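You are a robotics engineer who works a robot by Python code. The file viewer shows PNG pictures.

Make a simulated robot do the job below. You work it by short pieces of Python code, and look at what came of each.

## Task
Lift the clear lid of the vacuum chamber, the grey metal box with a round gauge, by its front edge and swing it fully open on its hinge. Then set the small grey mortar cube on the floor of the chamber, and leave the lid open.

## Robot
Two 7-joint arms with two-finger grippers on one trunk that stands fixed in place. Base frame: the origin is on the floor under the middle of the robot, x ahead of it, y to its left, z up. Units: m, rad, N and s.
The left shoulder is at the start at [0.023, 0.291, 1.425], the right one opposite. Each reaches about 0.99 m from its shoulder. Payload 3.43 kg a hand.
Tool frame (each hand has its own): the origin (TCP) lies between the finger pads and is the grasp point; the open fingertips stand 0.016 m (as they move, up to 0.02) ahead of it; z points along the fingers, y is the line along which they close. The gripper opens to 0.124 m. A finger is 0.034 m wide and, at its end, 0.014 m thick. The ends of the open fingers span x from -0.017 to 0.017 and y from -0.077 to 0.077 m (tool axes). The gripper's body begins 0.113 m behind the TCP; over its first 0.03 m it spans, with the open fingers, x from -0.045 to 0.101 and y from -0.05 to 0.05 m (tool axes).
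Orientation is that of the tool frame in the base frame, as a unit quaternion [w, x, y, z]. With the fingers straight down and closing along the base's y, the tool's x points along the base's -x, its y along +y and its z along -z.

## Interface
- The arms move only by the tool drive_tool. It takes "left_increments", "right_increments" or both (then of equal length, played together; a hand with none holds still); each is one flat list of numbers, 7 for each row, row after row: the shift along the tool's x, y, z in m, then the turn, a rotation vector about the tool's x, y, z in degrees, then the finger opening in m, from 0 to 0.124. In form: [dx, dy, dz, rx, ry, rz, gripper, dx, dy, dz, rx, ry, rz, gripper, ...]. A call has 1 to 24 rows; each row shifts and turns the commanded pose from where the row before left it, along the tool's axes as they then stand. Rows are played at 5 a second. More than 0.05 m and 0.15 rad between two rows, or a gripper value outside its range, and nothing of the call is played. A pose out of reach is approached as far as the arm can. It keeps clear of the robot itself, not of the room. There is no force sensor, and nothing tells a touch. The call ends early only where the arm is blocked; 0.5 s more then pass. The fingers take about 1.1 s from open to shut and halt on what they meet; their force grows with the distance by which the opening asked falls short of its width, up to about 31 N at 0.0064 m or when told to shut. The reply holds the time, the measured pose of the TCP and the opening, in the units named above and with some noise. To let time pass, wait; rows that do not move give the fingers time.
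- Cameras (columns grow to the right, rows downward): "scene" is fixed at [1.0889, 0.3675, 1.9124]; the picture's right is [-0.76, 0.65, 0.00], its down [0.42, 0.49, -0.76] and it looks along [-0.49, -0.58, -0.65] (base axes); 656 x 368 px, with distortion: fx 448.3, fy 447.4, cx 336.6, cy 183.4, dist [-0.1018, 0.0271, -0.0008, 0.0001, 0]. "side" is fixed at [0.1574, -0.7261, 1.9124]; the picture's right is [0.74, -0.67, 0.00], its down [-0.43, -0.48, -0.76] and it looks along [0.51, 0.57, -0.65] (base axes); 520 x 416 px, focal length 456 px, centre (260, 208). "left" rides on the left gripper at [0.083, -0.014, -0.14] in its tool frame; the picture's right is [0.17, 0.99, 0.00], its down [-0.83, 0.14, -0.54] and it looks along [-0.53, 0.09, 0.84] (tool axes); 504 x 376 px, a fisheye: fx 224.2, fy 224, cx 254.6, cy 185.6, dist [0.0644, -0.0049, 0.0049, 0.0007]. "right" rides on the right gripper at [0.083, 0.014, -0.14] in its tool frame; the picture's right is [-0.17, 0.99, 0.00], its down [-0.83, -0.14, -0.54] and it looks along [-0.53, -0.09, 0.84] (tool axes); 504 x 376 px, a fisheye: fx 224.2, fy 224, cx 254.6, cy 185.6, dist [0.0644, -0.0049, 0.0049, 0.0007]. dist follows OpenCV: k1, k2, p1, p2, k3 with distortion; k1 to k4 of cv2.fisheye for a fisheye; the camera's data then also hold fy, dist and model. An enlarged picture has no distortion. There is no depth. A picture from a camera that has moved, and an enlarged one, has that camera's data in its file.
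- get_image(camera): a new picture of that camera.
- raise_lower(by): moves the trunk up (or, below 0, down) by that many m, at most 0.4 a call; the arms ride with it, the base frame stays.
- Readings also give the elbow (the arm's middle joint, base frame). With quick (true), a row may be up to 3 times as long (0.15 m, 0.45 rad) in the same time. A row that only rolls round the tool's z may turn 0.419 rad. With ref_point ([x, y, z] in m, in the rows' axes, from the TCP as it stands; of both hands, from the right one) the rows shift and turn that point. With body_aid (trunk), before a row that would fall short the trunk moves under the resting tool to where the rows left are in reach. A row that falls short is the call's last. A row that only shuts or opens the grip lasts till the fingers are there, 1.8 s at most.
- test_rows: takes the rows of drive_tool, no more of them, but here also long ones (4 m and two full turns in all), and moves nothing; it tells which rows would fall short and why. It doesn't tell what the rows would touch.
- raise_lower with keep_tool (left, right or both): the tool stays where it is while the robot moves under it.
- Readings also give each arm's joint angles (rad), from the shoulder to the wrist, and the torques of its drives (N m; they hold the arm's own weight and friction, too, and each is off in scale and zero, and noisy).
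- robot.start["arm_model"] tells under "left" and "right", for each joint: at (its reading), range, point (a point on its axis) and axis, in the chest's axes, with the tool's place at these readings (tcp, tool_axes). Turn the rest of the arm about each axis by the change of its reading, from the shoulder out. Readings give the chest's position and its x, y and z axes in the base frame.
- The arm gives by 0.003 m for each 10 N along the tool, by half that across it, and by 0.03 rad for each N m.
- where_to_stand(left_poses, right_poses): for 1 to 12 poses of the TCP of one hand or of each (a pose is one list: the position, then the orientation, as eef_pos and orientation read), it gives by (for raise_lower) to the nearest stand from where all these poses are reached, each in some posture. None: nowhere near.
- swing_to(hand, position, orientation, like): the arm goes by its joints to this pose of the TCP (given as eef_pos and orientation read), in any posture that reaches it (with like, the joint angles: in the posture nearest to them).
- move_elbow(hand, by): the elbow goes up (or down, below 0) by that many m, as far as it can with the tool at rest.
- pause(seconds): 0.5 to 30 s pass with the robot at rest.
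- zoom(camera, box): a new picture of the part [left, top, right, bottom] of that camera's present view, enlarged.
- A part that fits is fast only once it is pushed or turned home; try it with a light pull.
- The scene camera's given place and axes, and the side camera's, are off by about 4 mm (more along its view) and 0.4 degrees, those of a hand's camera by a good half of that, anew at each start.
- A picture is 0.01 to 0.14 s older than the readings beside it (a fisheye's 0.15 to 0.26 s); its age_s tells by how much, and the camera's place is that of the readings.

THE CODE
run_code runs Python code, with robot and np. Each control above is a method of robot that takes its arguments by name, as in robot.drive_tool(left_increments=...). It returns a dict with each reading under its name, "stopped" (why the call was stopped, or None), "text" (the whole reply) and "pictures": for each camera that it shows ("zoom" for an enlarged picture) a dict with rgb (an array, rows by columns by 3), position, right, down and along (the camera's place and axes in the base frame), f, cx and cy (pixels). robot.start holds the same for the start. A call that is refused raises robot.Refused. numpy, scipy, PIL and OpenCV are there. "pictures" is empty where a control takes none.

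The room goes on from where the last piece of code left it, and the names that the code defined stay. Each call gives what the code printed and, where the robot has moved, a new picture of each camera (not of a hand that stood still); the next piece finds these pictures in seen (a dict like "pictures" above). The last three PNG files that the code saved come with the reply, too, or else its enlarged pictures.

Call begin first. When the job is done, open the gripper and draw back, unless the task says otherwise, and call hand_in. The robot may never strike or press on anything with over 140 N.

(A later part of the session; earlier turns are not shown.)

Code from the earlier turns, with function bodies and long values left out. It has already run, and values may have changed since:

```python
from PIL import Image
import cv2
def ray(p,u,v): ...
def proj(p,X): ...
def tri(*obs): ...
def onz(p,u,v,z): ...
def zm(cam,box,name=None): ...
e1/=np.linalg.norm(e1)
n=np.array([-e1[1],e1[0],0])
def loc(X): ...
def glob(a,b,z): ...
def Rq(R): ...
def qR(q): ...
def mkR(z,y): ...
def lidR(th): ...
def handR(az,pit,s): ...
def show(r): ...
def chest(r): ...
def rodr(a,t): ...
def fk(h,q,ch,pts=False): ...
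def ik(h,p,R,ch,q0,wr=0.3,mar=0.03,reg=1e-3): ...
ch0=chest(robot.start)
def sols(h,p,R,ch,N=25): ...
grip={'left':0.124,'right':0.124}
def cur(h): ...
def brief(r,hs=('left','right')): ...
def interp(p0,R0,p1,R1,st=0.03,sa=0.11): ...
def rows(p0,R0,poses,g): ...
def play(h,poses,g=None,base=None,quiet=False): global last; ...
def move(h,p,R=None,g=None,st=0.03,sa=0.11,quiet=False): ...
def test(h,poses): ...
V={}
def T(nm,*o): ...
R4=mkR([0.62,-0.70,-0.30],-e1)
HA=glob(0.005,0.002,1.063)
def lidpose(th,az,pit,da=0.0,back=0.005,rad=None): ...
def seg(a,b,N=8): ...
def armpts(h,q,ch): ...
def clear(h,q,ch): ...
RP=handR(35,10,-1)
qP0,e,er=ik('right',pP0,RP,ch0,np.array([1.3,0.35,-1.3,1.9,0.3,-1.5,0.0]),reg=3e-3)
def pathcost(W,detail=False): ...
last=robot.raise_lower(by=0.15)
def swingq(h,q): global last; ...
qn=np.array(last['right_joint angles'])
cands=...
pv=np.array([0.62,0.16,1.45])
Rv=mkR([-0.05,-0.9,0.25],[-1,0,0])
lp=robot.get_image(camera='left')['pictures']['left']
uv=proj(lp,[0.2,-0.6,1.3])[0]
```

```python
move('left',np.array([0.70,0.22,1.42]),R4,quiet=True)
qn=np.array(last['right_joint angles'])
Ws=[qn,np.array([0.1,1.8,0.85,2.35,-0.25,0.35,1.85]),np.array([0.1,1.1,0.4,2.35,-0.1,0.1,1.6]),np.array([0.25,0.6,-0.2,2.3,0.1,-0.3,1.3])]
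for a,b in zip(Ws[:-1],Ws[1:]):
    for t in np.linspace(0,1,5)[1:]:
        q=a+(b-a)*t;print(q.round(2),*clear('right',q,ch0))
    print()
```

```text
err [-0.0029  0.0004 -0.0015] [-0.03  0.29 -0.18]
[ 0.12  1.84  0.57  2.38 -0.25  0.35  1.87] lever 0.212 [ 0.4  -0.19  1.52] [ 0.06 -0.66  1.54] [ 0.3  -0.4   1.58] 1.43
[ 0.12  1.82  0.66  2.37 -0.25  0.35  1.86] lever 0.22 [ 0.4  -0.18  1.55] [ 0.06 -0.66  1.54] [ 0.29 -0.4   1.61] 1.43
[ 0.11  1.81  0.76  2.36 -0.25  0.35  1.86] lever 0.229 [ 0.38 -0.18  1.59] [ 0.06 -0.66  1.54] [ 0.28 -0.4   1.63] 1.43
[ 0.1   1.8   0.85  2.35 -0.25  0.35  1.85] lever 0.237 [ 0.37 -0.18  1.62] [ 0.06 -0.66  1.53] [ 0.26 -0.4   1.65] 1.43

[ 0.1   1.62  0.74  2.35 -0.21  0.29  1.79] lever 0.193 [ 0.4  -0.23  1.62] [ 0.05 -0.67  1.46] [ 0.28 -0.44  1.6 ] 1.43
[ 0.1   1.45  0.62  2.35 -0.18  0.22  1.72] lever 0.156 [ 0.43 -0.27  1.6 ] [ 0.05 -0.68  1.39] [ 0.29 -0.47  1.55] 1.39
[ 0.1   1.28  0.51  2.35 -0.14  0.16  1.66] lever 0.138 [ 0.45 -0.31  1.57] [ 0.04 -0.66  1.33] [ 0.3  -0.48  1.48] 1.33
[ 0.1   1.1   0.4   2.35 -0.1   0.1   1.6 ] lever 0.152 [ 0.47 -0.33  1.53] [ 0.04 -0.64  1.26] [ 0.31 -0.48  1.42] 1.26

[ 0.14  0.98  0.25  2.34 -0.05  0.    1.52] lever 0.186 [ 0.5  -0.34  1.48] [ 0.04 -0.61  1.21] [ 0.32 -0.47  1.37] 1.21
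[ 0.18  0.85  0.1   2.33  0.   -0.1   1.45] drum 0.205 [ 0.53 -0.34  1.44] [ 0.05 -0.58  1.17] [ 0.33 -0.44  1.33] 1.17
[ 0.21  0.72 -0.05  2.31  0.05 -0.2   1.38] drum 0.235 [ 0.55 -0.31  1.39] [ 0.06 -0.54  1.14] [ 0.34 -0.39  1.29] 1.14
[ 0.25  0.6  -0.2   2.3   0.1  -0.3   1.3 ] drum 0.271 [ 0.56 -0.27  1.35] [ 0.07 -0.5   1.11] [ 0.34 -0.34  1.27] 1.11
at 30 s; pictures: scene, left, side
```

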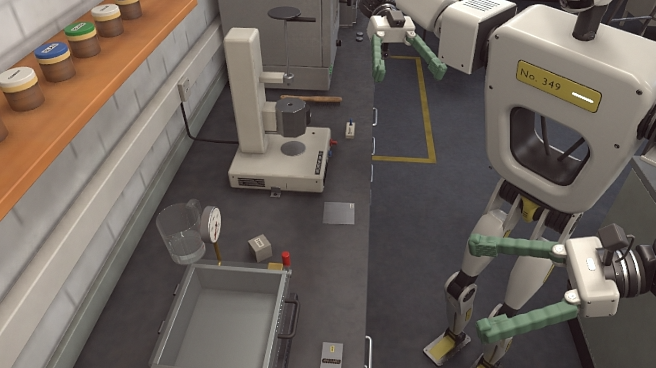

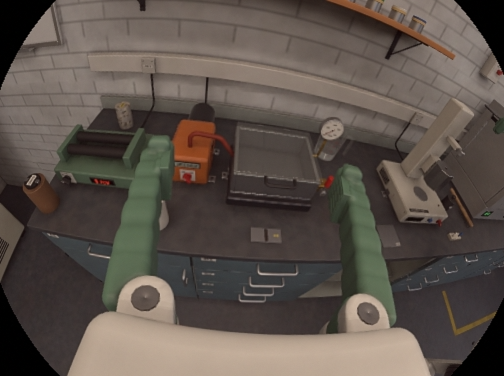

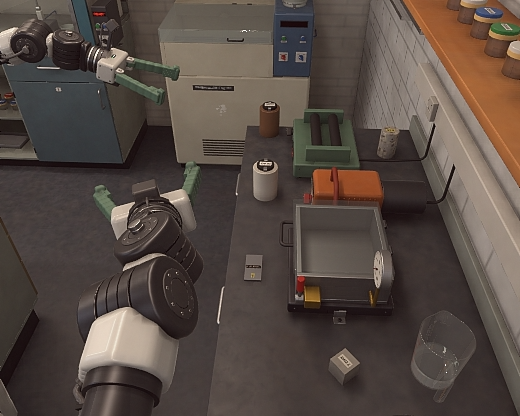

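```python
Ws=[qn,np.array([0.1,2.0,0.3,2.36,-0.25,0.35,1.85]),np.array([0.1,1.95,-0.35,2.36,-0.25,0.2,1.8]),np.array([0.2,1.2,-0.65,2.36,-0.1,0.1,1.6]),np.array([0.45,0.6,-0.7,2.25,0.1,-0.5,1.2])]
for a,b in zip(Ws[:-1],Ws[1:]):
    for t in np.linspace(0,1,5)[1:]:
        q=a+(b-a)*t;print(q.round(2),*clear('right',q,ch0))
    print()
```

```text
[ 0.12  1.89  0.44  2.38 -0.25  0.35  1.87] lever 0.204 [ 0.41 -0.2   1.46] [ 0.06 -0.65  1.55] [ 0.31 -0.4   1.55] 1.42
[ 0.12  1.92  0.39  2.38 -0.25  0.35  1.86] lever 0.203 [ 0.42 -0.2   1.44] [ 0.07 -0.65  1.57] [ 0.32 -0.4   1.54] 1.41
[ 0.11  1.96  0.34  2.37 -0.25  0.35  1.86] lever 0.202 [ 0.42 -0.21  1.42] [ 0.07 -0.64  1.58] [ 0.33 -0.4   1.53] 1.4
[ 0.1   2.    0.3   2.36 -0.25  0.35  1.85] lever 0.2 [ 0.43 -0.22  1.4 ] [ 0.07 -0.64  1.59] [ 0.33 -0.4   1.52] 1.38

[ 0.1   1.99  0.14  2.36 -0.25  0.31  1.84] lever 0.174 [ 0.43 -0.25  1.34] [ 0.07 -0.64  1.58] [ 0.33 -0.43  1.48] 1.34
[ 0.1   1.98 -0.02  2.36 -0.25  0.28  1.83] lever 0.155 [ 0.43 -0.28  1.28] [ 0.07 -0.64  1.57] [ 0.33 -0.45  1.43] 1.28
[ 0.1   1.96 -0.19  2.36 -0.25  0.24  1.81] lever 0.144 [ 0.41 -0.31  1.22] [ 0.07 -0.65  1.56] [ 0.31 -0.47  1.38] 1.22
[ 0.1   1.95 -0.35  2.36 -0.25  0.2   1.8 ] lever 0.146 [ 0.38 -0.33  1.16] [ 0.07 -0.65  1.55] [ 0.29 -0.48  1.34] 1.16

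[ 0.12  1.76 -0.42  2.36 -0.21  0.18  1.75] lever 0.166 [ 0.38 -0.3   1.15] [ 0.06 -0.67  1.48] [ 0.28 -0.47  1.3 ] 1.15
[ 0.15  1.58 -0.5   2.36 -0.18  0.15  1.7 ] drum 0.199 [ 0.37 -0.25  1.14] [ 0.05 -0.68  1.41] [ 0.27 -0.45  1.25] 1.14
[ 0.18  1.39 -0.57  2.36 -0.14  0.12  1.65] drum 0.214 [ 0.37 -0.2   1.14] [ 0.05 -0.67  1.34] [ 0.27 -0.41  1.22] 1.11
[ 0.2   1.2  -0.65  2.36 -0.1   0.1   1.6 ] drum 0.239 [ 0.37 -0.15  1.15] [ 0.05 -0.64  1.27] [ 0.26 -0.37  1.19] 1.1

[ 0.26  1.05 -0.66  2.33 -0.05 -0.05  1.5 ] drum 0.248 [ 0.42 -0.14  1.17] [ 0.06 -0.61  1.22] [ 0.28 -0.34  1.19] 1.1
[ 0.32  0.9  -0.68  2.3   0.   -0.2   1.4 ] drum 0.251 [ 0.47 -0.12  1.19] [ 0.08 -0.58  1.18] [ 0.3 -0.3  1.2] 1.11
[ 0.39  0.75 -0.69  2.28  0.05 -0.35  1.3 ] drum 0.259 [ 0.51 -0.11  1.21] [ 0.1  -0.54  1.14] [ 0.32 -0.26  1.21] 1.13
[ 0.45  0.6  -0.7   2.25  0.1  -0.5   1.2 ] drum 0.272 [ 0.54 -0.09  1.23] [ 0.13 -0.49  1.11] [ 0.34 -0.23  1.23] 1.11
at 30 s; pictures: none, as the robot has not moved
```

```python
Ws=[qn,np.array([1.2,2.1,-0.35,2.36,-0.2,0.1,1.85]),np.array([1.2,2.1,-1.45,2.36,-0.2,-0.2,1.8]),np.array([0.3,1.65,-0.75,2.36,-0.2,-0.2,1.7]),np.array([0.2,1.2,-0.65,2.36,-0.1,-0.2,1.6]),np.array([0.45,0.6,-0.7,2.25,0.1,-0.5,1.2])]
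for a,b in zip(Ws[:-1],Ws[1:]):
    for t in np.linspace(0,1,5)[1:]:
        q=a+(b-a)*t;print(q.round(2),*clear('right',q,ch0))
    print()
```

```text
[ 0.4   1.91  0.27  2.38 -0.24  0.29  1.87] lever 0.231 [ 0.42 -0.22  1.52] [ 0.03 -0.65  1.57] [ 0.29 -0.41  1.59] 1.43
[ 0.67  1.97  0.06  2.38 -0.23  0.22  1.86] lever 0.255 [ 0.43 -0.26  1.56] [-0.02 -0.64  1.58] [ 0.27 -0.43  1.61] 1.43
[ 0.93  2.04 -0.14  2.37 -0.21  0.16  1.86] lever 0.233 [ 0.43 -0.31  1.61] [-0.07 -0.64  1.57] [ 0.23 -0.46  1.63] 1.43
[ 1.2   2.1  -0.35  2.36 -0.2   0.1   1.85] lever 0.208 [ 0.41 -0.37  1.66] [-0.12 -0.63  1.55] [ 0.2  -0.49  1.65] 1.43

[ 1.2   2.1  -0.62  2.36 -0.2   0.02  1.84] lever 0.137 [ 0.45 -0.44  1.55] [-0.11 -0.63  1.54] [ 0.22 -0.52  1.58] 1.43
[ 1.2   2.1  -0.9   2.36 -0.2  -0.05  1.83] lever 0.118 [ 0.46 -0.5   1.44] [-0.11 -0.64  1.54] [ 0.23 -0.55  1.5 ] 1.38
[ 1.2   2.1  -1.18  2.36 -0.2  -0.13  1.81] lever 0.103 [ 0.44 -0.54  1.31] [-0.11 -0.64  1.53] [ 0.22 -0.57  1.42] 1.28
[ 1.2   2.1  -1.45  2.36 -0.2  -0.2   1.8 ] drum 0.086 [ 0.38 -0.57  1.19] [-0.11 -0.64  1.52] [ 0.19 -0.58  1.34] 1.19

[ 0.98  1.99 -1.27  2.36 -0.2  -0.2   1.78] drum 0.125 [ 0.4  -0.52  1.16] [-0.06 -0.66  1.52] [ 0.22 -0.55  1.33] 1.16
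[ 0.75  1.88 -1.1   2.36 -0.2  -0.2   1.75] drum 0.162 [ 0.4  -0.46  1.13] [-0.01 -0.67  1.51] [ 0.24 -0.52  1.3 ] 1.13
[ 0.52  1.76 -0.92  2.36 -0.2  -0.2   1.72] drum 0.189 [ 0.4 -0.4  1.1] [ 0.03 -0.67  1.48] [ 0.25 -0.49  1.27] 1.1
[ 0.3   1.65 -0.75  2.36 -0.2  -0.2   1.7 ] drum 0.201 [ 0.38 -0.35  1.07] [ 0.05 -0.68  1.44] [ 0.25 -0.46  1.24] 1.07

[ 0.28  1.54 -0.72  2.36 -0.18 -0.2   1.68] drum 0.207 [ 0.39 -0.3   1.07] [ 0.05 -0.67  1.39] [ 0.26 -0.44  1.22] 1.07
[ 0.25  1.42 -0.7   2.36 -0.15 -0.2   1.65] drum 0.215 [ 0.4  -0.26  1.08] [ 0.05 -0.67  1.35] [ 0.26 -0.42  1.21] 1.08
[ 0.22  1.31 -0.68  2.36 -0.12 -0.2   1.62] drum 0.226 [ 0.4  -0.22  1.09] [ 0.05 -0.66  1.31] [ 0.26 -0.39  1.2 ] 1.08
[ 0.2   1.2  -0.65  2.36 -0.1  -0.2   1.6 ] drum 0.239 [ 0.41 -0.19  1.11] [ 0.05 -0.64  1.27] [ 0.26 -0.37  1.19] 1.08

[ 0.26  1.05 -0.66  2.33 -0.05 -0.28  1.5 ] drum 0.248 [ 0.45 -0.17  1.13] [ 0.06 -0.61  1.22] [ 0.28 -0.34  1.19] 1.09
[ 0.32  0.9  -0.68  2.3   0.   -0.35  1.4 ] drum 0.251 [ 0.48 -0.14  1.16] [ 0.08 -0.58  1.18] [ 0.3 -0.3  1.2] 1.1
[ 0.39  0.75 -0.69  2.28  0.05 -0.42  1.3 ] drum 0.259 [ 0.51 -0.12  1.2 ] [ 0.1  -0.54  1.14] [ 0.32 -0.26  1.21] 1.12
[ 0.45  0.6  -0.7   2.25  0.1  -0.5   1.2 ] drum 0.272 [ 0.54 -0.09  1.23] [ 0.13 -0.49  1.11] [ 0.34 -0.23  1.23] 1.11
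at 30 s; pictures: none, as the robot has not moved
```

```python
last=robot.raise_lower(by=0.021);brief(last,('right',))
chT=chest(last);qn=np.array(last['right_joint angles'])
Ws=[np.array([0.1,1.85,0.3,2.45,-0.25,0.3,1.85]),np.array([0.12,1.65,0.0,2.45,-0.2,0.25,1.8]),np.array([0.15,1.4,-0.3,2.45,-0.15,0.1,1.7]),np.array([0.2,1.1,-0.5,2.4,-0.1,-0.1,1.6]),np.array([0.45,0.6,-0.7,2.25,0.1,-0.5,1.2])]
for q in Ws:
    qn=np.array(last['right_joint angles'])
    print(min(clear('right',qn+(q-qn)*t,chT)[1] for t in np.linspace(0,1,11)))
    try:
        if swingq('right',q)>0.2: break
    except robot.Refused as e: print('refused',e);break
```

```text
t 30.6 stopped None chest [-0.0112, -0.0002, 1.4465]
right [0.4107, -0.1924, 1.503] [0.511, -0.463, 0.664, 0.288] gap 0.1242 
  q [0.038, 1.937, 0.403, 2.339, -0.134, 0.361, 1.874] elb [0.0489, -0.6479, 1.5918] 
  tq [15.17, 17.84, 10.5, -4.73, 2.81, -0.42, 0.05]
0.212
t 32.3 stopped None chest [-0.0151, -0.0006, 1.4463]
right [0.3852, -0.1982, 1.4451] [0.48, -0.447, 0.697, 0.289] gap 0.1242 
  q [0.084, 1.855, 0.307, 2.442, -0.244, 0.298, 1.845] elb [0.0424, -0.6622, 1.5597] 
  tq [13.73, 18.84, 9.55, -4.93, 2.95, -0.4, -0.05]
  dq 0.016
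0.17
t 34.5 stopped None chest [-0.017, 0.0015, 1.4476]
right [0.388, -0.2119, 1.3718] [0.469, -0.337, 0.719, 0.386] gap 0.1242 
  q [0.098, 1.719, -0.051, 2.445, -0.103, 0.255, 1.794] elb [0.0362, -0.672, 1.4988] 
  tq [12.92, 20.38, 10.44, -0.92, 3.42, -0.16, -0.03]
  dq 0.097
0.17
t 36.3 stopped None chest [-0.0187, -0.0004, 1.4492]
right [0.392, -0.1931, 1.302] [0.475, -0.223, 0.724, 0.448] gap 0.1242 
  q [0.199, 1.403, -0.365, 2.443, -0.141, 0.099, 1.693] elb [0.0373, -0.6684, 1.3751] 
  tq [14.01, 20.33, 10.48, 3.66, 3.15, 0.31, 0.04]
  dq 0.065
0.207
t 37.9 stopped None chest [-0.0159, -0.0008, 1.4459]
right [0.4233, -0.16, 1.2636] [0.501, -0.108, 0.712, 0.48] gap 0.1242 
  q [0.227, 1.126, -0.529, 2.409, -0.07, -0.098, 1.599] elb [0.0515, -0.6334, 1.2689] 
  tq [14.91, 16.52, 9.68, 6.38, 2.78, 0.55, 0.09]
  dq 0.03
0.237
t 40.4 stopped None chest [-0.0158, -0.0005, 1.4457]
right [0.5339, -0.0896, 1.2942] [0.611, -0.005, 0.673, 0.416] gap 0.1242 
  q [0.822, 0.805, -1.241, 2.25, 0.501, -0.52, 1.299] elb [0.1992, -0.5479, 1.2321] 
  tq [24.96, 6.81, 10.79, 6.33, 2.11, 0.95, 0.05]
  dq 0.541
at 40 s; pictures: scene, right, left, side
```

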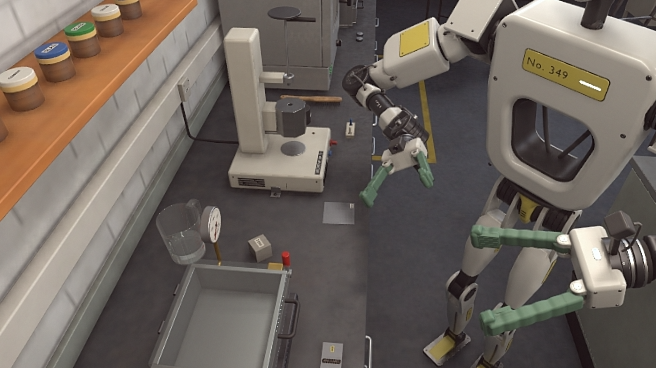

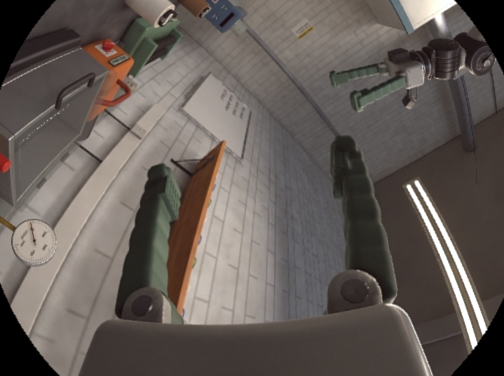

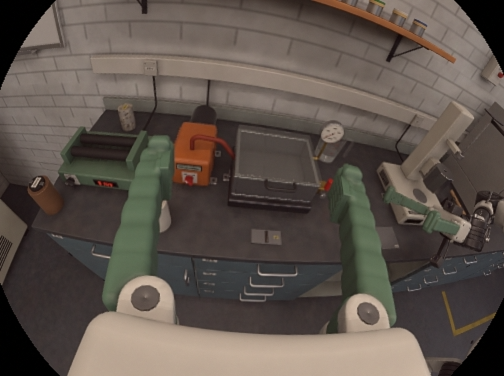

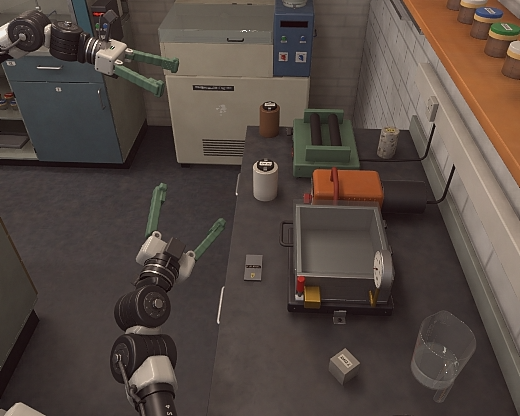

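```python
qn=np.array(last['right_joint angles'])
pP0=np.array([0.68,-0.13,1.36])
qP0,e,er=ik('right',pP0,RP,chT,np.array([1.6,0.45,-1.7,1.9,0.1,-1.6,0.2]),reg=3e-3);print(qP0,e,er)
for t in np.linspace(0,1,6): print(clear('right',qn+(qP0-qn)*t,chT))
swingq('right',qP0)
```

```text
[ 1.5438  0.473  -1.5398  1.9143  0.0629 -1.6041  0.0334] 1.2184596352220607e-05 9.689774457015014e-05
('drum', np.float64(0.175), array([ 0.54, -0.09,  1.29]), array([ 0.2 , -0.55,  1.23]), array([ 0.34, -0.23,  1.27]), np.float64(1.2))
('drum', np.float64(0.163), array([ 0.57, -0.08,  1.28]), array([ 0.24, -0.53,  1.25]), array([ 0.36, -0.2 ,  1.29]), np.float64(1.19))
('drum', np.float64(0.167), array([ 0.61, -0.08,  1.27]), array([ 0.28, -0.51,  1.27]), array([ 0.39, -0.17,  1.31]), np.float64(1.2))
('drum', np.float64(0.181), array([ 0.64, -0.08,  1.28]), array([ 0.31, -0.48,  1.31]), array([ 0.41, -0.14,  1.34]), np.float64(1.23))
('lever', np.float64(0.211), array([ 0.66, -0.1 ,  1.31]), array([ 0.34, -0.46,  1.35]), array([ 0.43, -0.12,  1.36]), np.float64(1.29))
('lever', np.float64(0.221), array([ 0.68, -0.13,  1.36]), array([ 0.36, -0.44,  1.39]), array([ 0.44, -0.09,  1.39]), np.float64(1.36))
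t 43.3 stopped None chest [-0.0156, -0.0007, 1.4457]
right [0.6753, -0.13, 1.3623] [0.449, -0.458, 0.598, -0.48] gap 0.1242 
  q [1.546, 0.476, -1.539, 1.918, 0.035, -1.604, 0.058] elb [0.3589, -0.4383, 1.3921] 
  tq [36.02, -1.55, 13.62, 0.89, 1.89, -0.01, -0.03]
  dq 0.028
at 43 s; pictures: scene, right, side
```

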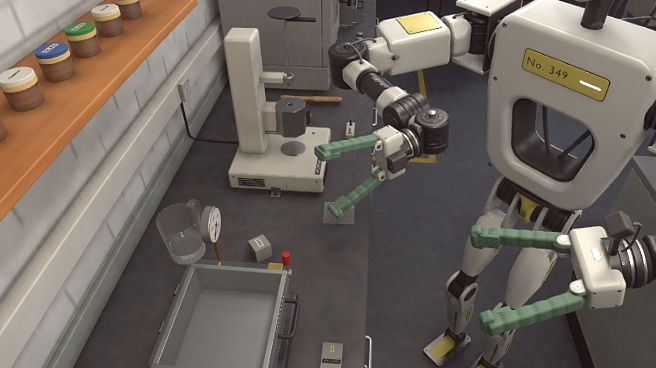

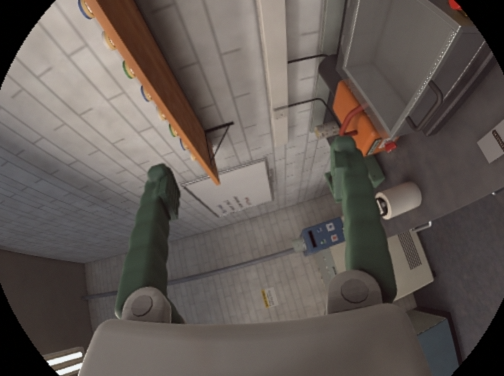

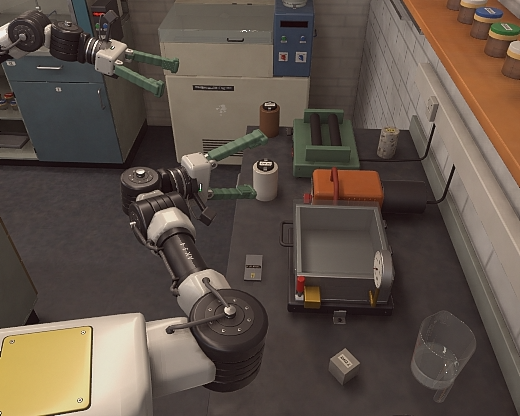

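```python
grip['right']=0.045
last=robot.drive_tool(right_increments=[0,0,0,0,0,0,0.045])
last=robot.raise_lower(by=-0.172);brief(last)
ch=chest(last)
print(clear('right',np.array(last['right_joint angles']),ch))
def pit_of(th): return np.interp(th,[0,15,60,110],[4,8,20,17])
AZ=35
pG,RG=lidpose(0,AZ,pit_of(0),da=0.003)
pre=pG-0.07*RG[:,2]
arc=[lidpose(th,AZ,pit_of(th),da=0.003) for th in range(10,111,10)]
test('right',[(pre,RG),(pG,RG)]+arc)
q=np.array(last['right_joint angles'])
for p,R in [(pre,RG),(pG,RG)]+arc:
    q,e,er=ik('right',p,R,ch,q,reg=3e-3);print(q.round(2),round(e,4),clear('right',q,ch)[:4])
```

```text
t 47.1 stopped None chest [0.0662, -0.0001, 1.2719]
left [0.6989, 0.2207, 1.2674] [0.248, 0.742, -0.323, 0.533] gap 0.124 
  q [1.742, 0.941, -0.667, 1.861, -0.962, 0.002, -1.578] elb [0.3199, 0.5886, 1.2031] 
  tq [18.82, 4.41, 10.3, 1.15, 2.24, 0.03, -0.09]
right [0.6746, -0.1297, 1.1912] [0.448, -0.46, 0.599, -0.479] gap 0.0451 
  q [1.733, 0.457, -1.218, 2.15, -0.398, -1.824, 0.202] elb [0.4206, -0.4327, 1.1489] 
  tq [33.88, -0.03, 11.57, 1.77, 1.34, -0.21, 0.04]
('lev', np.float64(0.181), array([ 0.68, -0.13,  1.19]), array([ 0.42, -0.43,  1.15]), array([ 0.44, -0.09,  1.23]), np.float64(1.15))
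right hand would fall short: row 13 (row 13: the arm is stretched; short by 0.047 m and 0.017 rad; no clear posture reaches the last pose from here; with body_aid the robot looks for a place from which the rows are in reach)
[ 2.01  0.27 -1.89  1.79 -0.38 -1.72  0.74] 0.0 ('lev', np.float64(0.172), array([ 0.73, -0.08,  1.07]), array([ 0.46, -0.36,  1.22]))
[ 2.08  0.23 -1.99  1.58 -0.33 -1.51  0.79] 0.0 ('lev', np.float64(0.114), array([ 0.8 , -0.09,  1.06]), array([ 0.46, -0.35,  1.25]))
[ 2.05  0.3  -1.77  1.64 -0.41 -1.49  0.68] 0.0 ('lev', np.float64(0.12), array([ 0.8 , -0.1 ,  1.11]), array([ 0.46, -0.38,  1.24]))
[ 2.    0.35 -1.53  1.66 -0.51 -1.46  0.58] 0.0 ('lev', np.float64(0.139), array([ 0.81, -0.11,  1.16]), array([ 0.45, -0.39,  1.23]))
[ 1.96  0.36 -1.3   1.63 -0.62 -1.41  0.5 ] 0.0 ('lev', np.float64(0.167), array([ 0.83, -0.12,  1.21]), array([ 0.45, -0.4 ,  1.22]))
[ 1.95  0.35 -1.12  1.55 -0.74 -1.35  0.44] 0.0 ('lev', np.float64(0.198), array([ 0.85, -0.14,  1.25]), array([ 0.45, -0.4 ,  1.22]))
[ 1.98  0.34 -1.01  1.44 -0.81 -1.26  0.41] 0.0 ('lev', np.float64(0.232), array([ 0.87, -0.17,  1.28]), array([ 0.45, -0.39,  1.24]))
[ 2.04  0.34 -0.95  1.3  -0.82 -1.15  0.35] 0.0 ('gauge', np.float64(0.236), array([ 0.9 , -0.2 ,  1.31]), array([ 0.46, -0.39,  1.26]))
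[ 2.1   0.35 -1.    1.16 -0.73 -1.02  0.25] 0.0 ('gauge', np.float64(0.233), array([ 0.93, -0.23,  1.33]), array([ 0.45, -0.4 ,  1.28]))
[ 2.16  0.34 -1.05  0.98 -0.63 -0.88  0.14] 0.0 ('gauge', np.float64(0.231), array([ 0.97, -0.26,  1.35]), array([ 0.45, -0.39,  1.3 ]))
[ 2.2   0.3  -1.09  0.74 -0.53 -0.72  0.02] 0.0 ('gauge', np.float64(0.232), array([ 1.  , -0.3 ,  1.35]), array([ 0.46, -0.38,  1.32]))
[ 2.25  0.15 -1.04  0.3  -0.4  -0.49 -0.22] 0.0002 ('gauge', np.float64(0.234), array([ 1.04, -0.33,  1.35]), array([ 0.46, -0.32,  1.34]))
[ 2.17  0.08 -0.29  0.17 -0.02 -0.48 -1.11] 0.0226 ('gauge', np.float64(0.224), array([ 1.05, -0.37,  1.33]), array([ 0.46, -0.31,  1.33]))
at 47 s; pictures: scene, right, left, side
```

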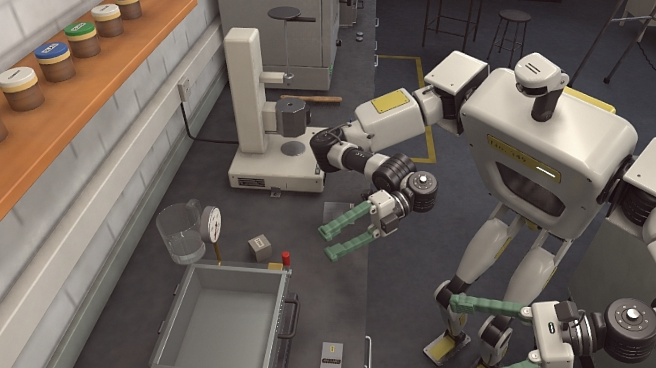

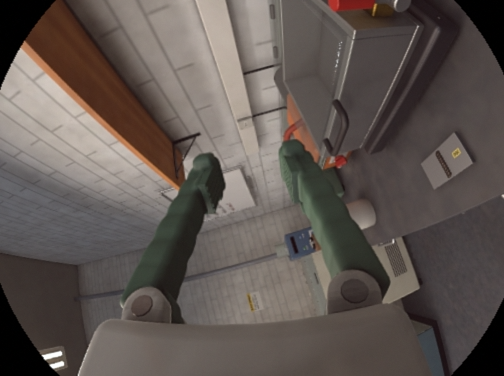

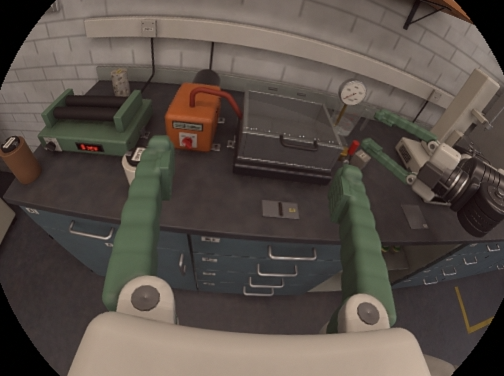

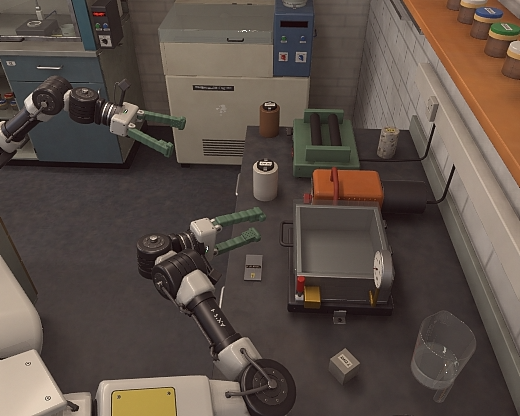

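```python
last=robot.move_elbow(hand='right',by=0.11);brief(last,('right',))
move('right',pre+np.array([0,0,0.05]),RG)
move('right',pre,RG)
print(clear('right',np.array(last['right_joint angles']),chest(last)))
V['R1']=robot.get_image(camera='right')['pictures']['right']
uv=proj(V['R1'],HA+n*0.28)[0];print(uv)
V['R1z']=zm('right',[uv[0]-65,uv[1]-65,uv[0]+65,uv[1]+65])
def mark(p,pts,name,sc=1):
    im=p['rgb'].copy()
    for X in pts:
        u,v=proj(p,X)[0]
        if np.isfinite(u) and abs(u)<3000 and abs(v)<3000: cv2.circle(im,(int(round(u)),int(round(v))),2,(0,255,255),-1)
    im=Image.fromarray(im)
    if sc!=1: im=im.resize((int(im.width*sc),int(im.height*sc)),Image.LANCZOS)
    im.save(name)
def hpts(th): return [HA+a*e1+lidR(th)@(n*r_) for a,r_ in [(-0.045,0.255),(-0.045,0.287),(0,0.287),(0.045,0.287),(0.045,0.255)]]
mark(V['R1z'],hpts(0),'a.png',1.5)
```

```text
t 48.7 stopped None chest [0.0662, -0.0013, 1.2718]
right [0.6754, -0.131, 1.1892] [0.451, -0.457, 0.599, -0.478] gap 0.0451 
  q [2.072, 0.49, -1.726, 2.154, 0.276, -1.82, -0.012] elb [0.4405, -0.4419, 1.249] 
  tq [33.18, -1.24, 12.6, 0.5, 1.38, 0.0, -0.1]
t 50.0 stopped None chest [0.066, -0.0014, 1.2716]
right [0.7313, -0.0834, 1.1158] [0.452, -0.456, 0.565, -0.517] gap 0.0451 
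  q [2.122, 0.284, -2.007, 1.854, 0.22, -1.717, 0.251] elb [0.4603, -0.3706, 1.2566] 
  tq [36.5, -0.39, 12.45, -0.02, 1.68, -0.23, -0.12]
["right joints allow a turn about the tool's z of: [3.316, -4.189]"]
  err [-0.0006 -0.0006 -0.0015] [-0.05 -0.08 -0.16]
t 50.9 stopped None chest [0.0665, -0.0012, 1.2716]
right [0.7312, -0.0825, 1.0692] [0.453, -0.457, 0.564, -0.517] gap 0.0451 
  q [2.108, 0.229, -2.124, 1.796, 0.222, -1.712, 0.368] elb [0.4647, -0.3533, 1.2498] 
  tq [37.71, 0.48, 11.89, -0.08, 1.5, -0.46, -0.07]
["right joints allow a turn about the tool's z of: [3.316, -4.363]"]
  err [-0.0007  0.0003  0.0019] [-0.11 -0.14  0.02]
('lev', np.float64(0.171), array([ 0.73, -0.08,  1.07]), array([ 0.47, -0.35,  1.25]), array([ 0.49, -0.04,  1.08]), np.float64(1.07))
[254.274  132.0455]
at 51 s; pictures: scene, right, side, a.png
```

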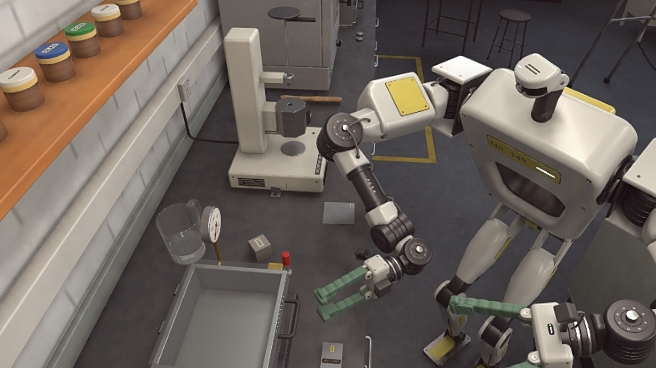

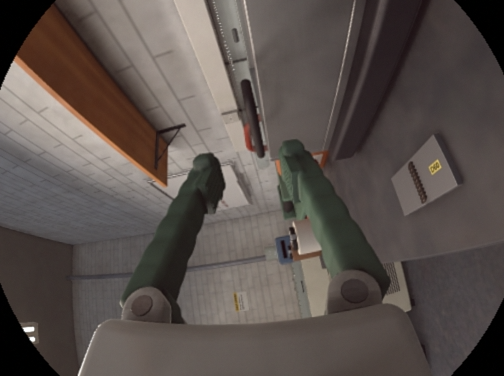

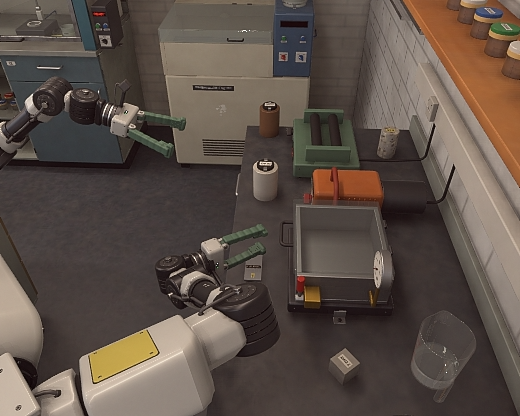

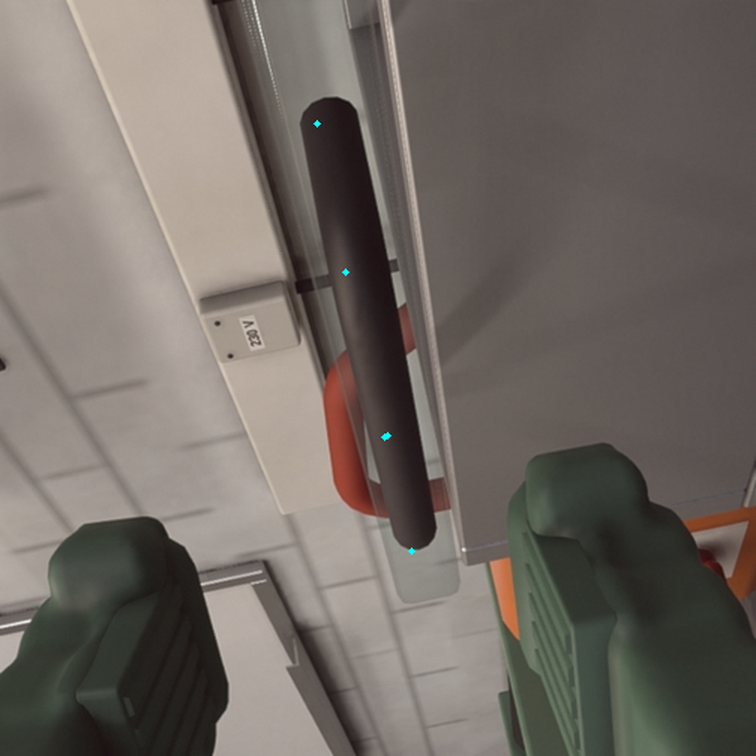

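```python
HA=glob(0.005,0.002,1.0615)
pG,RG=lidpose(0,AZ,pit_of(0),da=0.003)
move('right',pG-0.02*RG[:,2],RG,st=0.02)
move('right',pG,RG,st=0.01)
zc=zm('scene',[265,285,335,345],'a.png')
zs=zm('side',[250,205,320,262],'b.png')
zr=zm('right',[185,100,325,240],'c.png')
```

```text
t 52.0 stopped None chest [0.0662, -0.0012, 1.2716]
right [0.7836, -0.0906, 1.0599] [0.453, -0.457, 0.566, -0.516] gap 0.0451 
  q [2.068, 0.237, -2.086, 1.639, 0.209, -1.564, 0.349] elb [0.4633, -0.3541, 1.2384] 
  tq [39.99, -0.04, 11.72, -0.26, 1.74, -0.4, -0.1]
["right joints allow a turn about the tool's z of: [3.84, -4.887]"]
  err [ 0.0025  0.0007 -0.003 ] [ 0.07  0.02 -0.03]
t 52.9 stopped None chest [0.0664, -0.0012, 1.2716]
right [0.8004, -0.0935, 1.0623] [0.452, -0.457, 0.566, -0.517] gap 0.0451 
  q [2.058, 0.243, -2.063, 1.588, 0.199, -1.513, 0.337] elb [0.4646, -0.3574, 1.2305] 
  tq [40.38, -0.4, 11.22, -0.17, 1.96, -0.4, 0.02]
["right joints allow a turn about the tool's z of: [4.712, -3.665]"]
  err [-0.0004  0.0012  0.0005] [-0.05  0.03 -0.14]
at 53 s; pictures: scene, right, side, a.png, b.png, c.png
```

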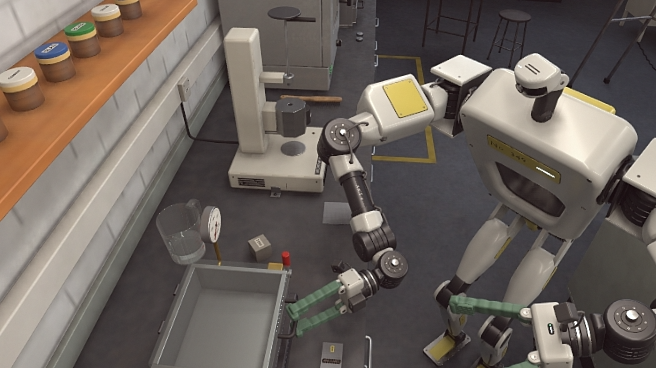

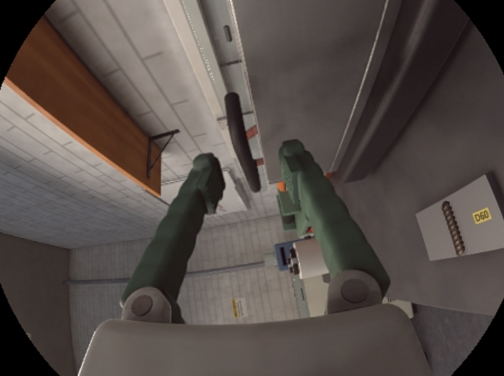

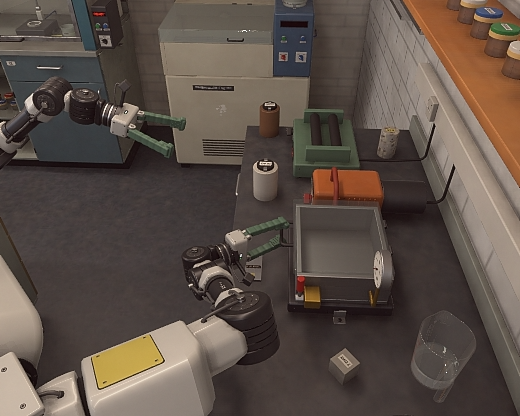

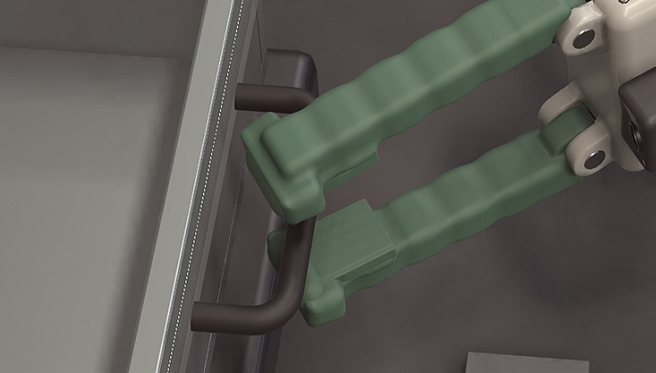

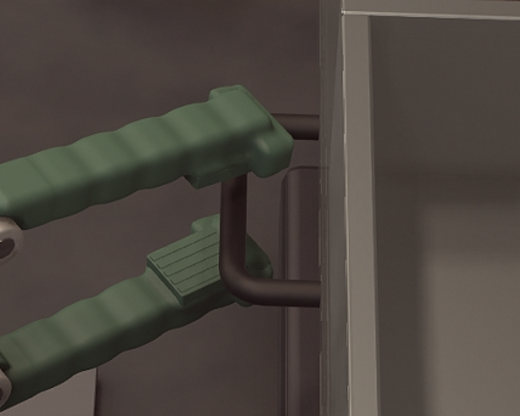

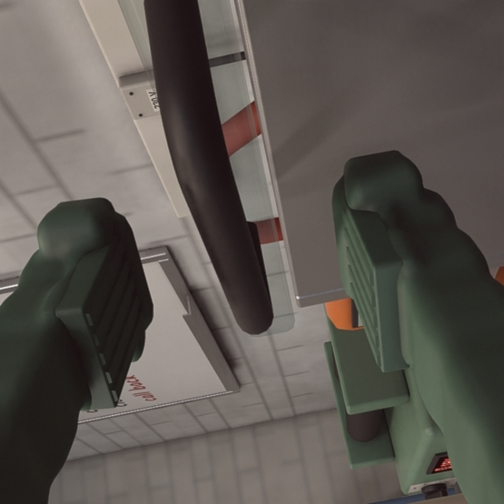

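```python
grip['right']=0.0
last=robot.drive_tool(right_increments=[0,0,0,0,0,0,0.0]);brief(last,('right',))
zc=zm('scene',[265,285,335,345],'a.png')
zs=zm('side',[250,205,320,262],'b.png')
zr=zm('right',[185,100,325,240],'c.png')
```

```text
t 53.8 stopped None chest [0.0665, -0.0012, 1.2716]
right [0.8006, -0.0938, 1.0622] [0.452, -0.457, 0.569, -0.512] gap 0.0094 
  q [2.051, 0.25, -2.047, 1.592, 0.195, -1.508, 0.33] elb [0.4624, -0.3587, 1.2306] 
  tq [39.43, -1.2, 12.99, -0.83, 1.8, -0.45, -0.17]
["right joints allow a turn about the tool's z of: [4.712, -3.665]"]
at 54 s; pictures: scene, right, side, a.png, b.png, c.png
```

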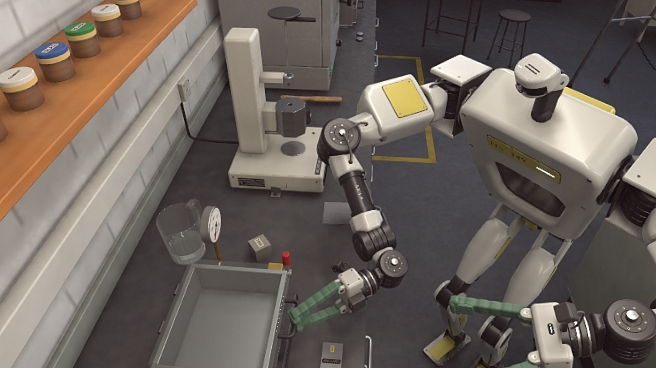

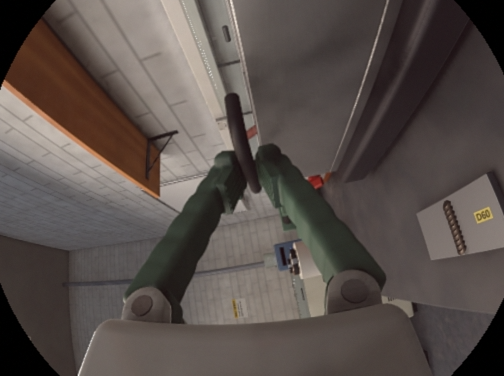

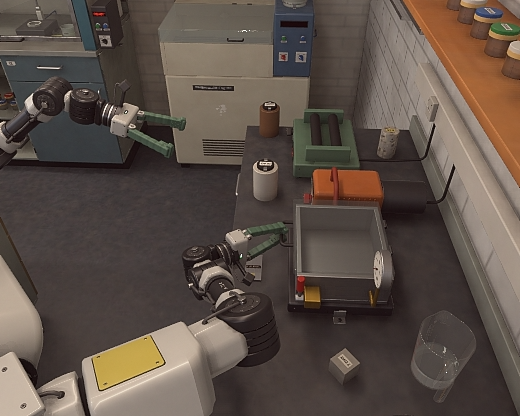

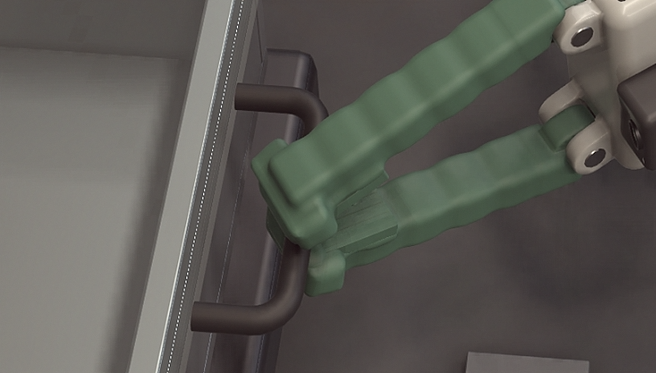

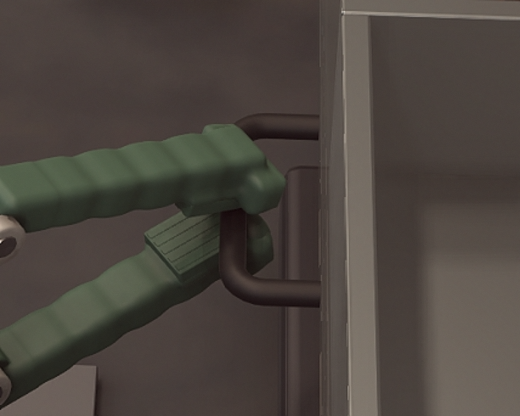

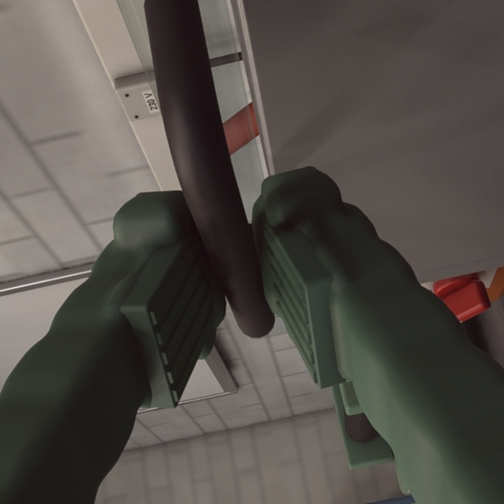

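```python
last=robot.drive_tool(right_increments=[0,0,0,0,0,0,0.025, 0,0,0.005,0,0,0,0.025, 0,0,0,0,0,0,0.025, 0,0,0,0,0,0,0.0]);brief(last,('right',))
BACK=0.0;DA=0.006
def LP(th): return lidpose(th,AZ,pit_of(th),da=DA,back=BACK)
print('model',LP(0)[0])
def arcmove(t0,t1,step=1.5):
    N=max(1,int(np.ceil(abs(t1-t0)/step)))
    return play('right',[LP(t) for t in np.linspace(t0,t1,N+1)[1:]],base=LP(t0))
arcmove(0,3,1)
zs=zm('side',[250,195,340,267],'b.png')
zr=zm('right',[185,100,325,240],'c.png')
```

```text
t 55.6 stopped None chest [0.0665, -0.0012, 1.2716]
right [0.8055, -0.0944, 1.0619] [0.452, -0.457, 0.566, -0.516] gap 0.0094 
  q [2.054, 0.243, -2.058, 1.571, 0.197, -1.497, 0.333] elb [0.4631, -0.3572, 1.2318] 
  tq [40.84, -1.76, 12.22, -0.7, 1.92, -0.46, -0.01]
["right joints allow a turn about the tool's z of: [4.712, -3.491]"]
model [ 0.8078 -0.0934  1.0615]
t 56.6 stopped None chest [0.0658, 0.0007, 1.2702]
right [0.8059, -0.0938, 1.078] [0.449, -0.462, 0.572, -0.508] gap 0.0094 
  q [2.04, 0.276, -1.976, 1.6, 0.168, -1.491, 0.288] elb [0.4597, -0.3673, 1.2324] 
  tq [46.92, 0.31, 14.21, -1.81, 2.58, -1.42, -0.05]
["right joints allow a turn about the tool's z of: [4.887, -3.491]"]
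  err [-0.0022 -0.0001  0.0015] [-0.09  0.74  0.16]
at 57 s; pictures: scene, right, side, b.png, c.png
```

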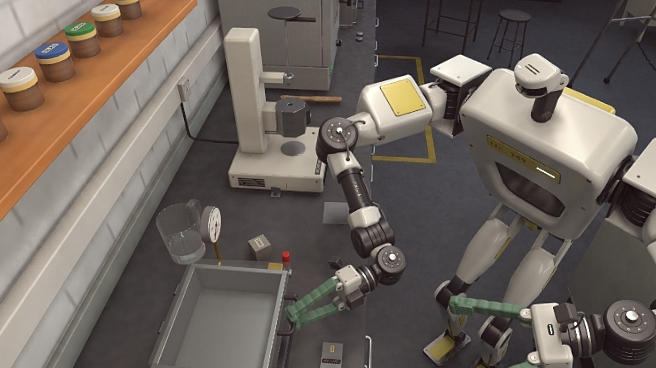

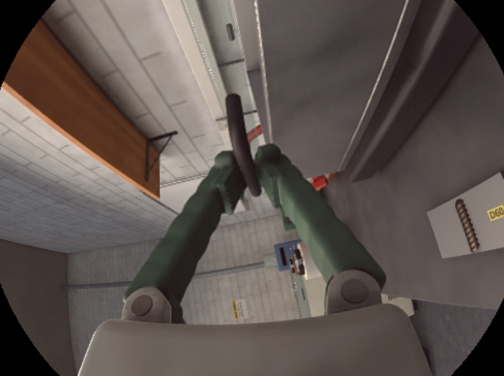

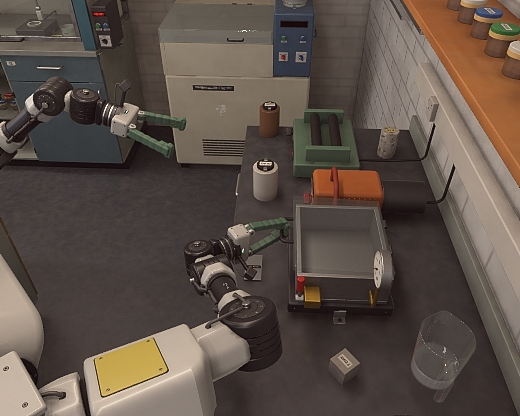

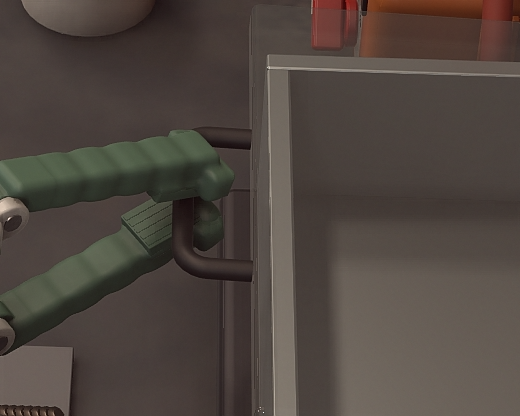

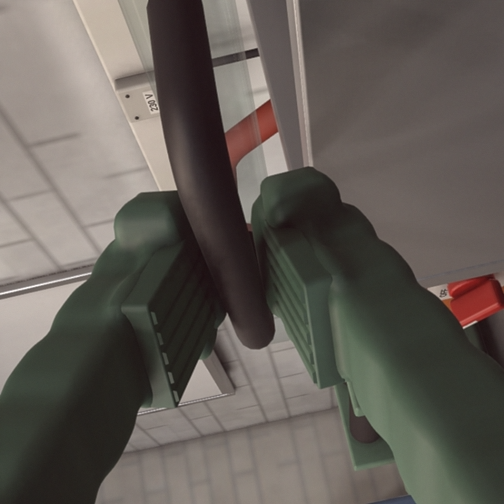

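```python
arcmove(3,30,1.5)
def look(th):
    sc=robot.get_image(camera='scene')['pictures']['scene'];sd=robot.get_image(camera='side')['pictures']['side']
    c=HA+lidR(th)@(n*0.27)
    u,v=proj(sc,c)[0];v=min(v,340);a=zm('scene',[u-50,v-28,u+50,v+28]);mark(a,hpts(th),'a.png')
    u,v=proj(sd,c)[0];b=zm('side',[u-45,v-36,u+45,v+36]);mark(b,hpts(th),'b.png')
    c=zm('right',[185,100,325,240]);mark(c,hpts(th),'c.png')
    return a,b,c
L30=look(30)
```

```text
t 60.5 stopped None chest [0.0675, -0.0008, 1.2705]
right [0.8349, -0.1228, 1.2055] [0.442, -0.463, 0.613, -0.463] gap 0.0094 
  q [1.859, 0.368, -1.276, 1.639, -0.089, -1.424, -0.047] elb [0.4464, -0.4015, 1.1841] 
  tq [48.77, -3.68, 16.14, 4.72, 3.24, 1.08, 0.19]
["right joints allow a turn about the tool's z of: [4.887, -4.887]"]
  err [-0.0002 -0.0023  0.0005] [-0.24  0.64  0.04]
at 60 s; pictures: scene, right, side, a.png, b.png, c.png
```

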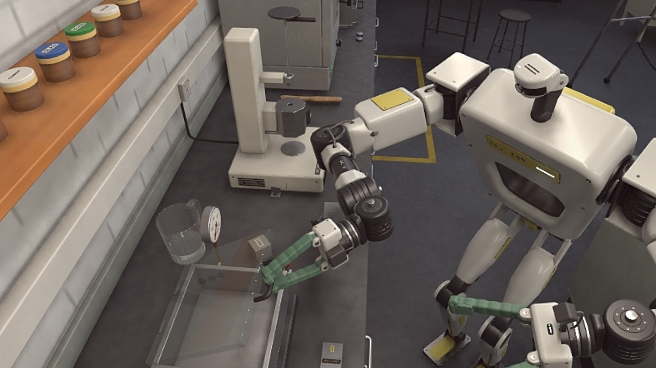

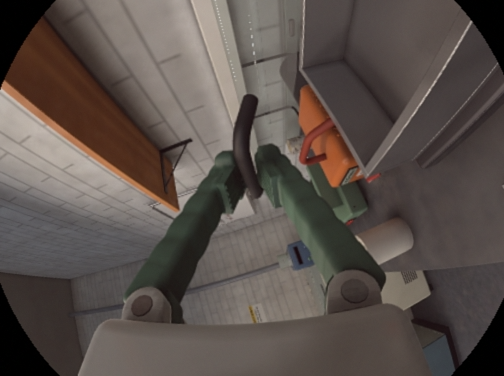

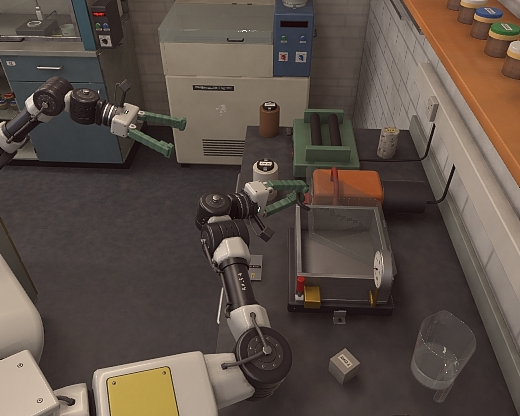

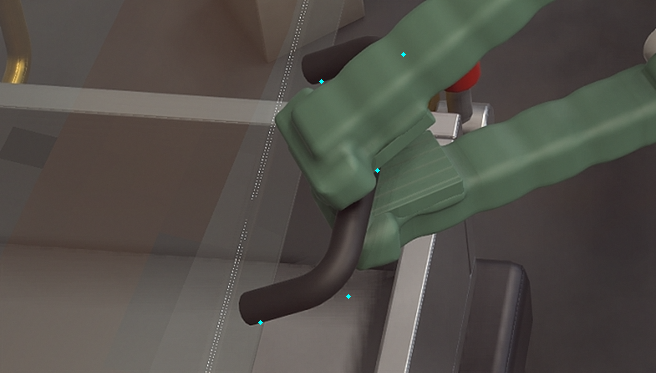

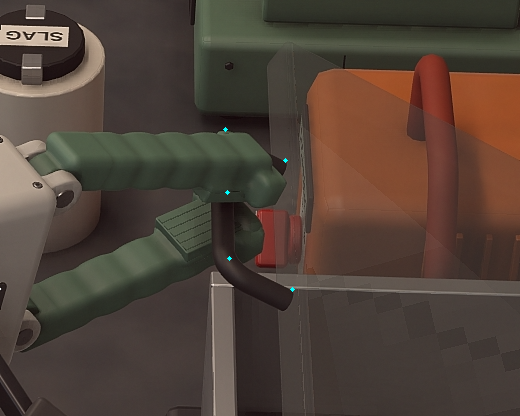

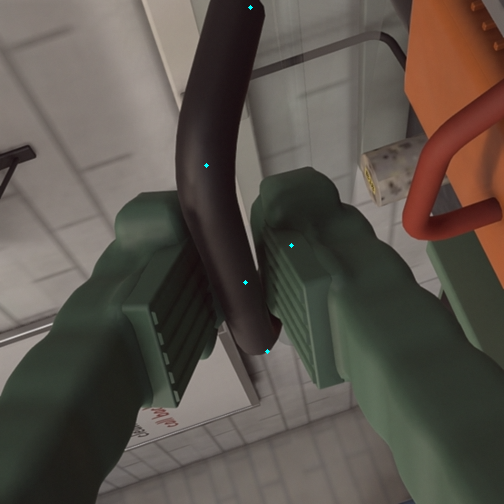

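```python
arcmove(30,60,1.5)
L60=look(60)
```

```text
t 64.8 stopped None chest [0.0676, -0.0012, 1.2705]
right [0.9089, -0.197, 1.3092] [0.434, -0.461, 0.657, -0.409] gap 0.0085 
  q [1.838, 0.239, -0.686, 1.337, -0.374, -1.285, -0.288] elb [0.4559, -0.3621, 1.1896] 
  tq [57.44, -4.11, 11.8, 10.94, 3.74, 2.75, 0.03]
["right joints allow a turn about the tool's z of: [3.316, -4.538]"]
  err [-0.0007 -0.0024 -0.0008] [-0.07  0.52 -0.06]
at 65 s; pictures: scene, right, side, a.png, b.png, c.png
```

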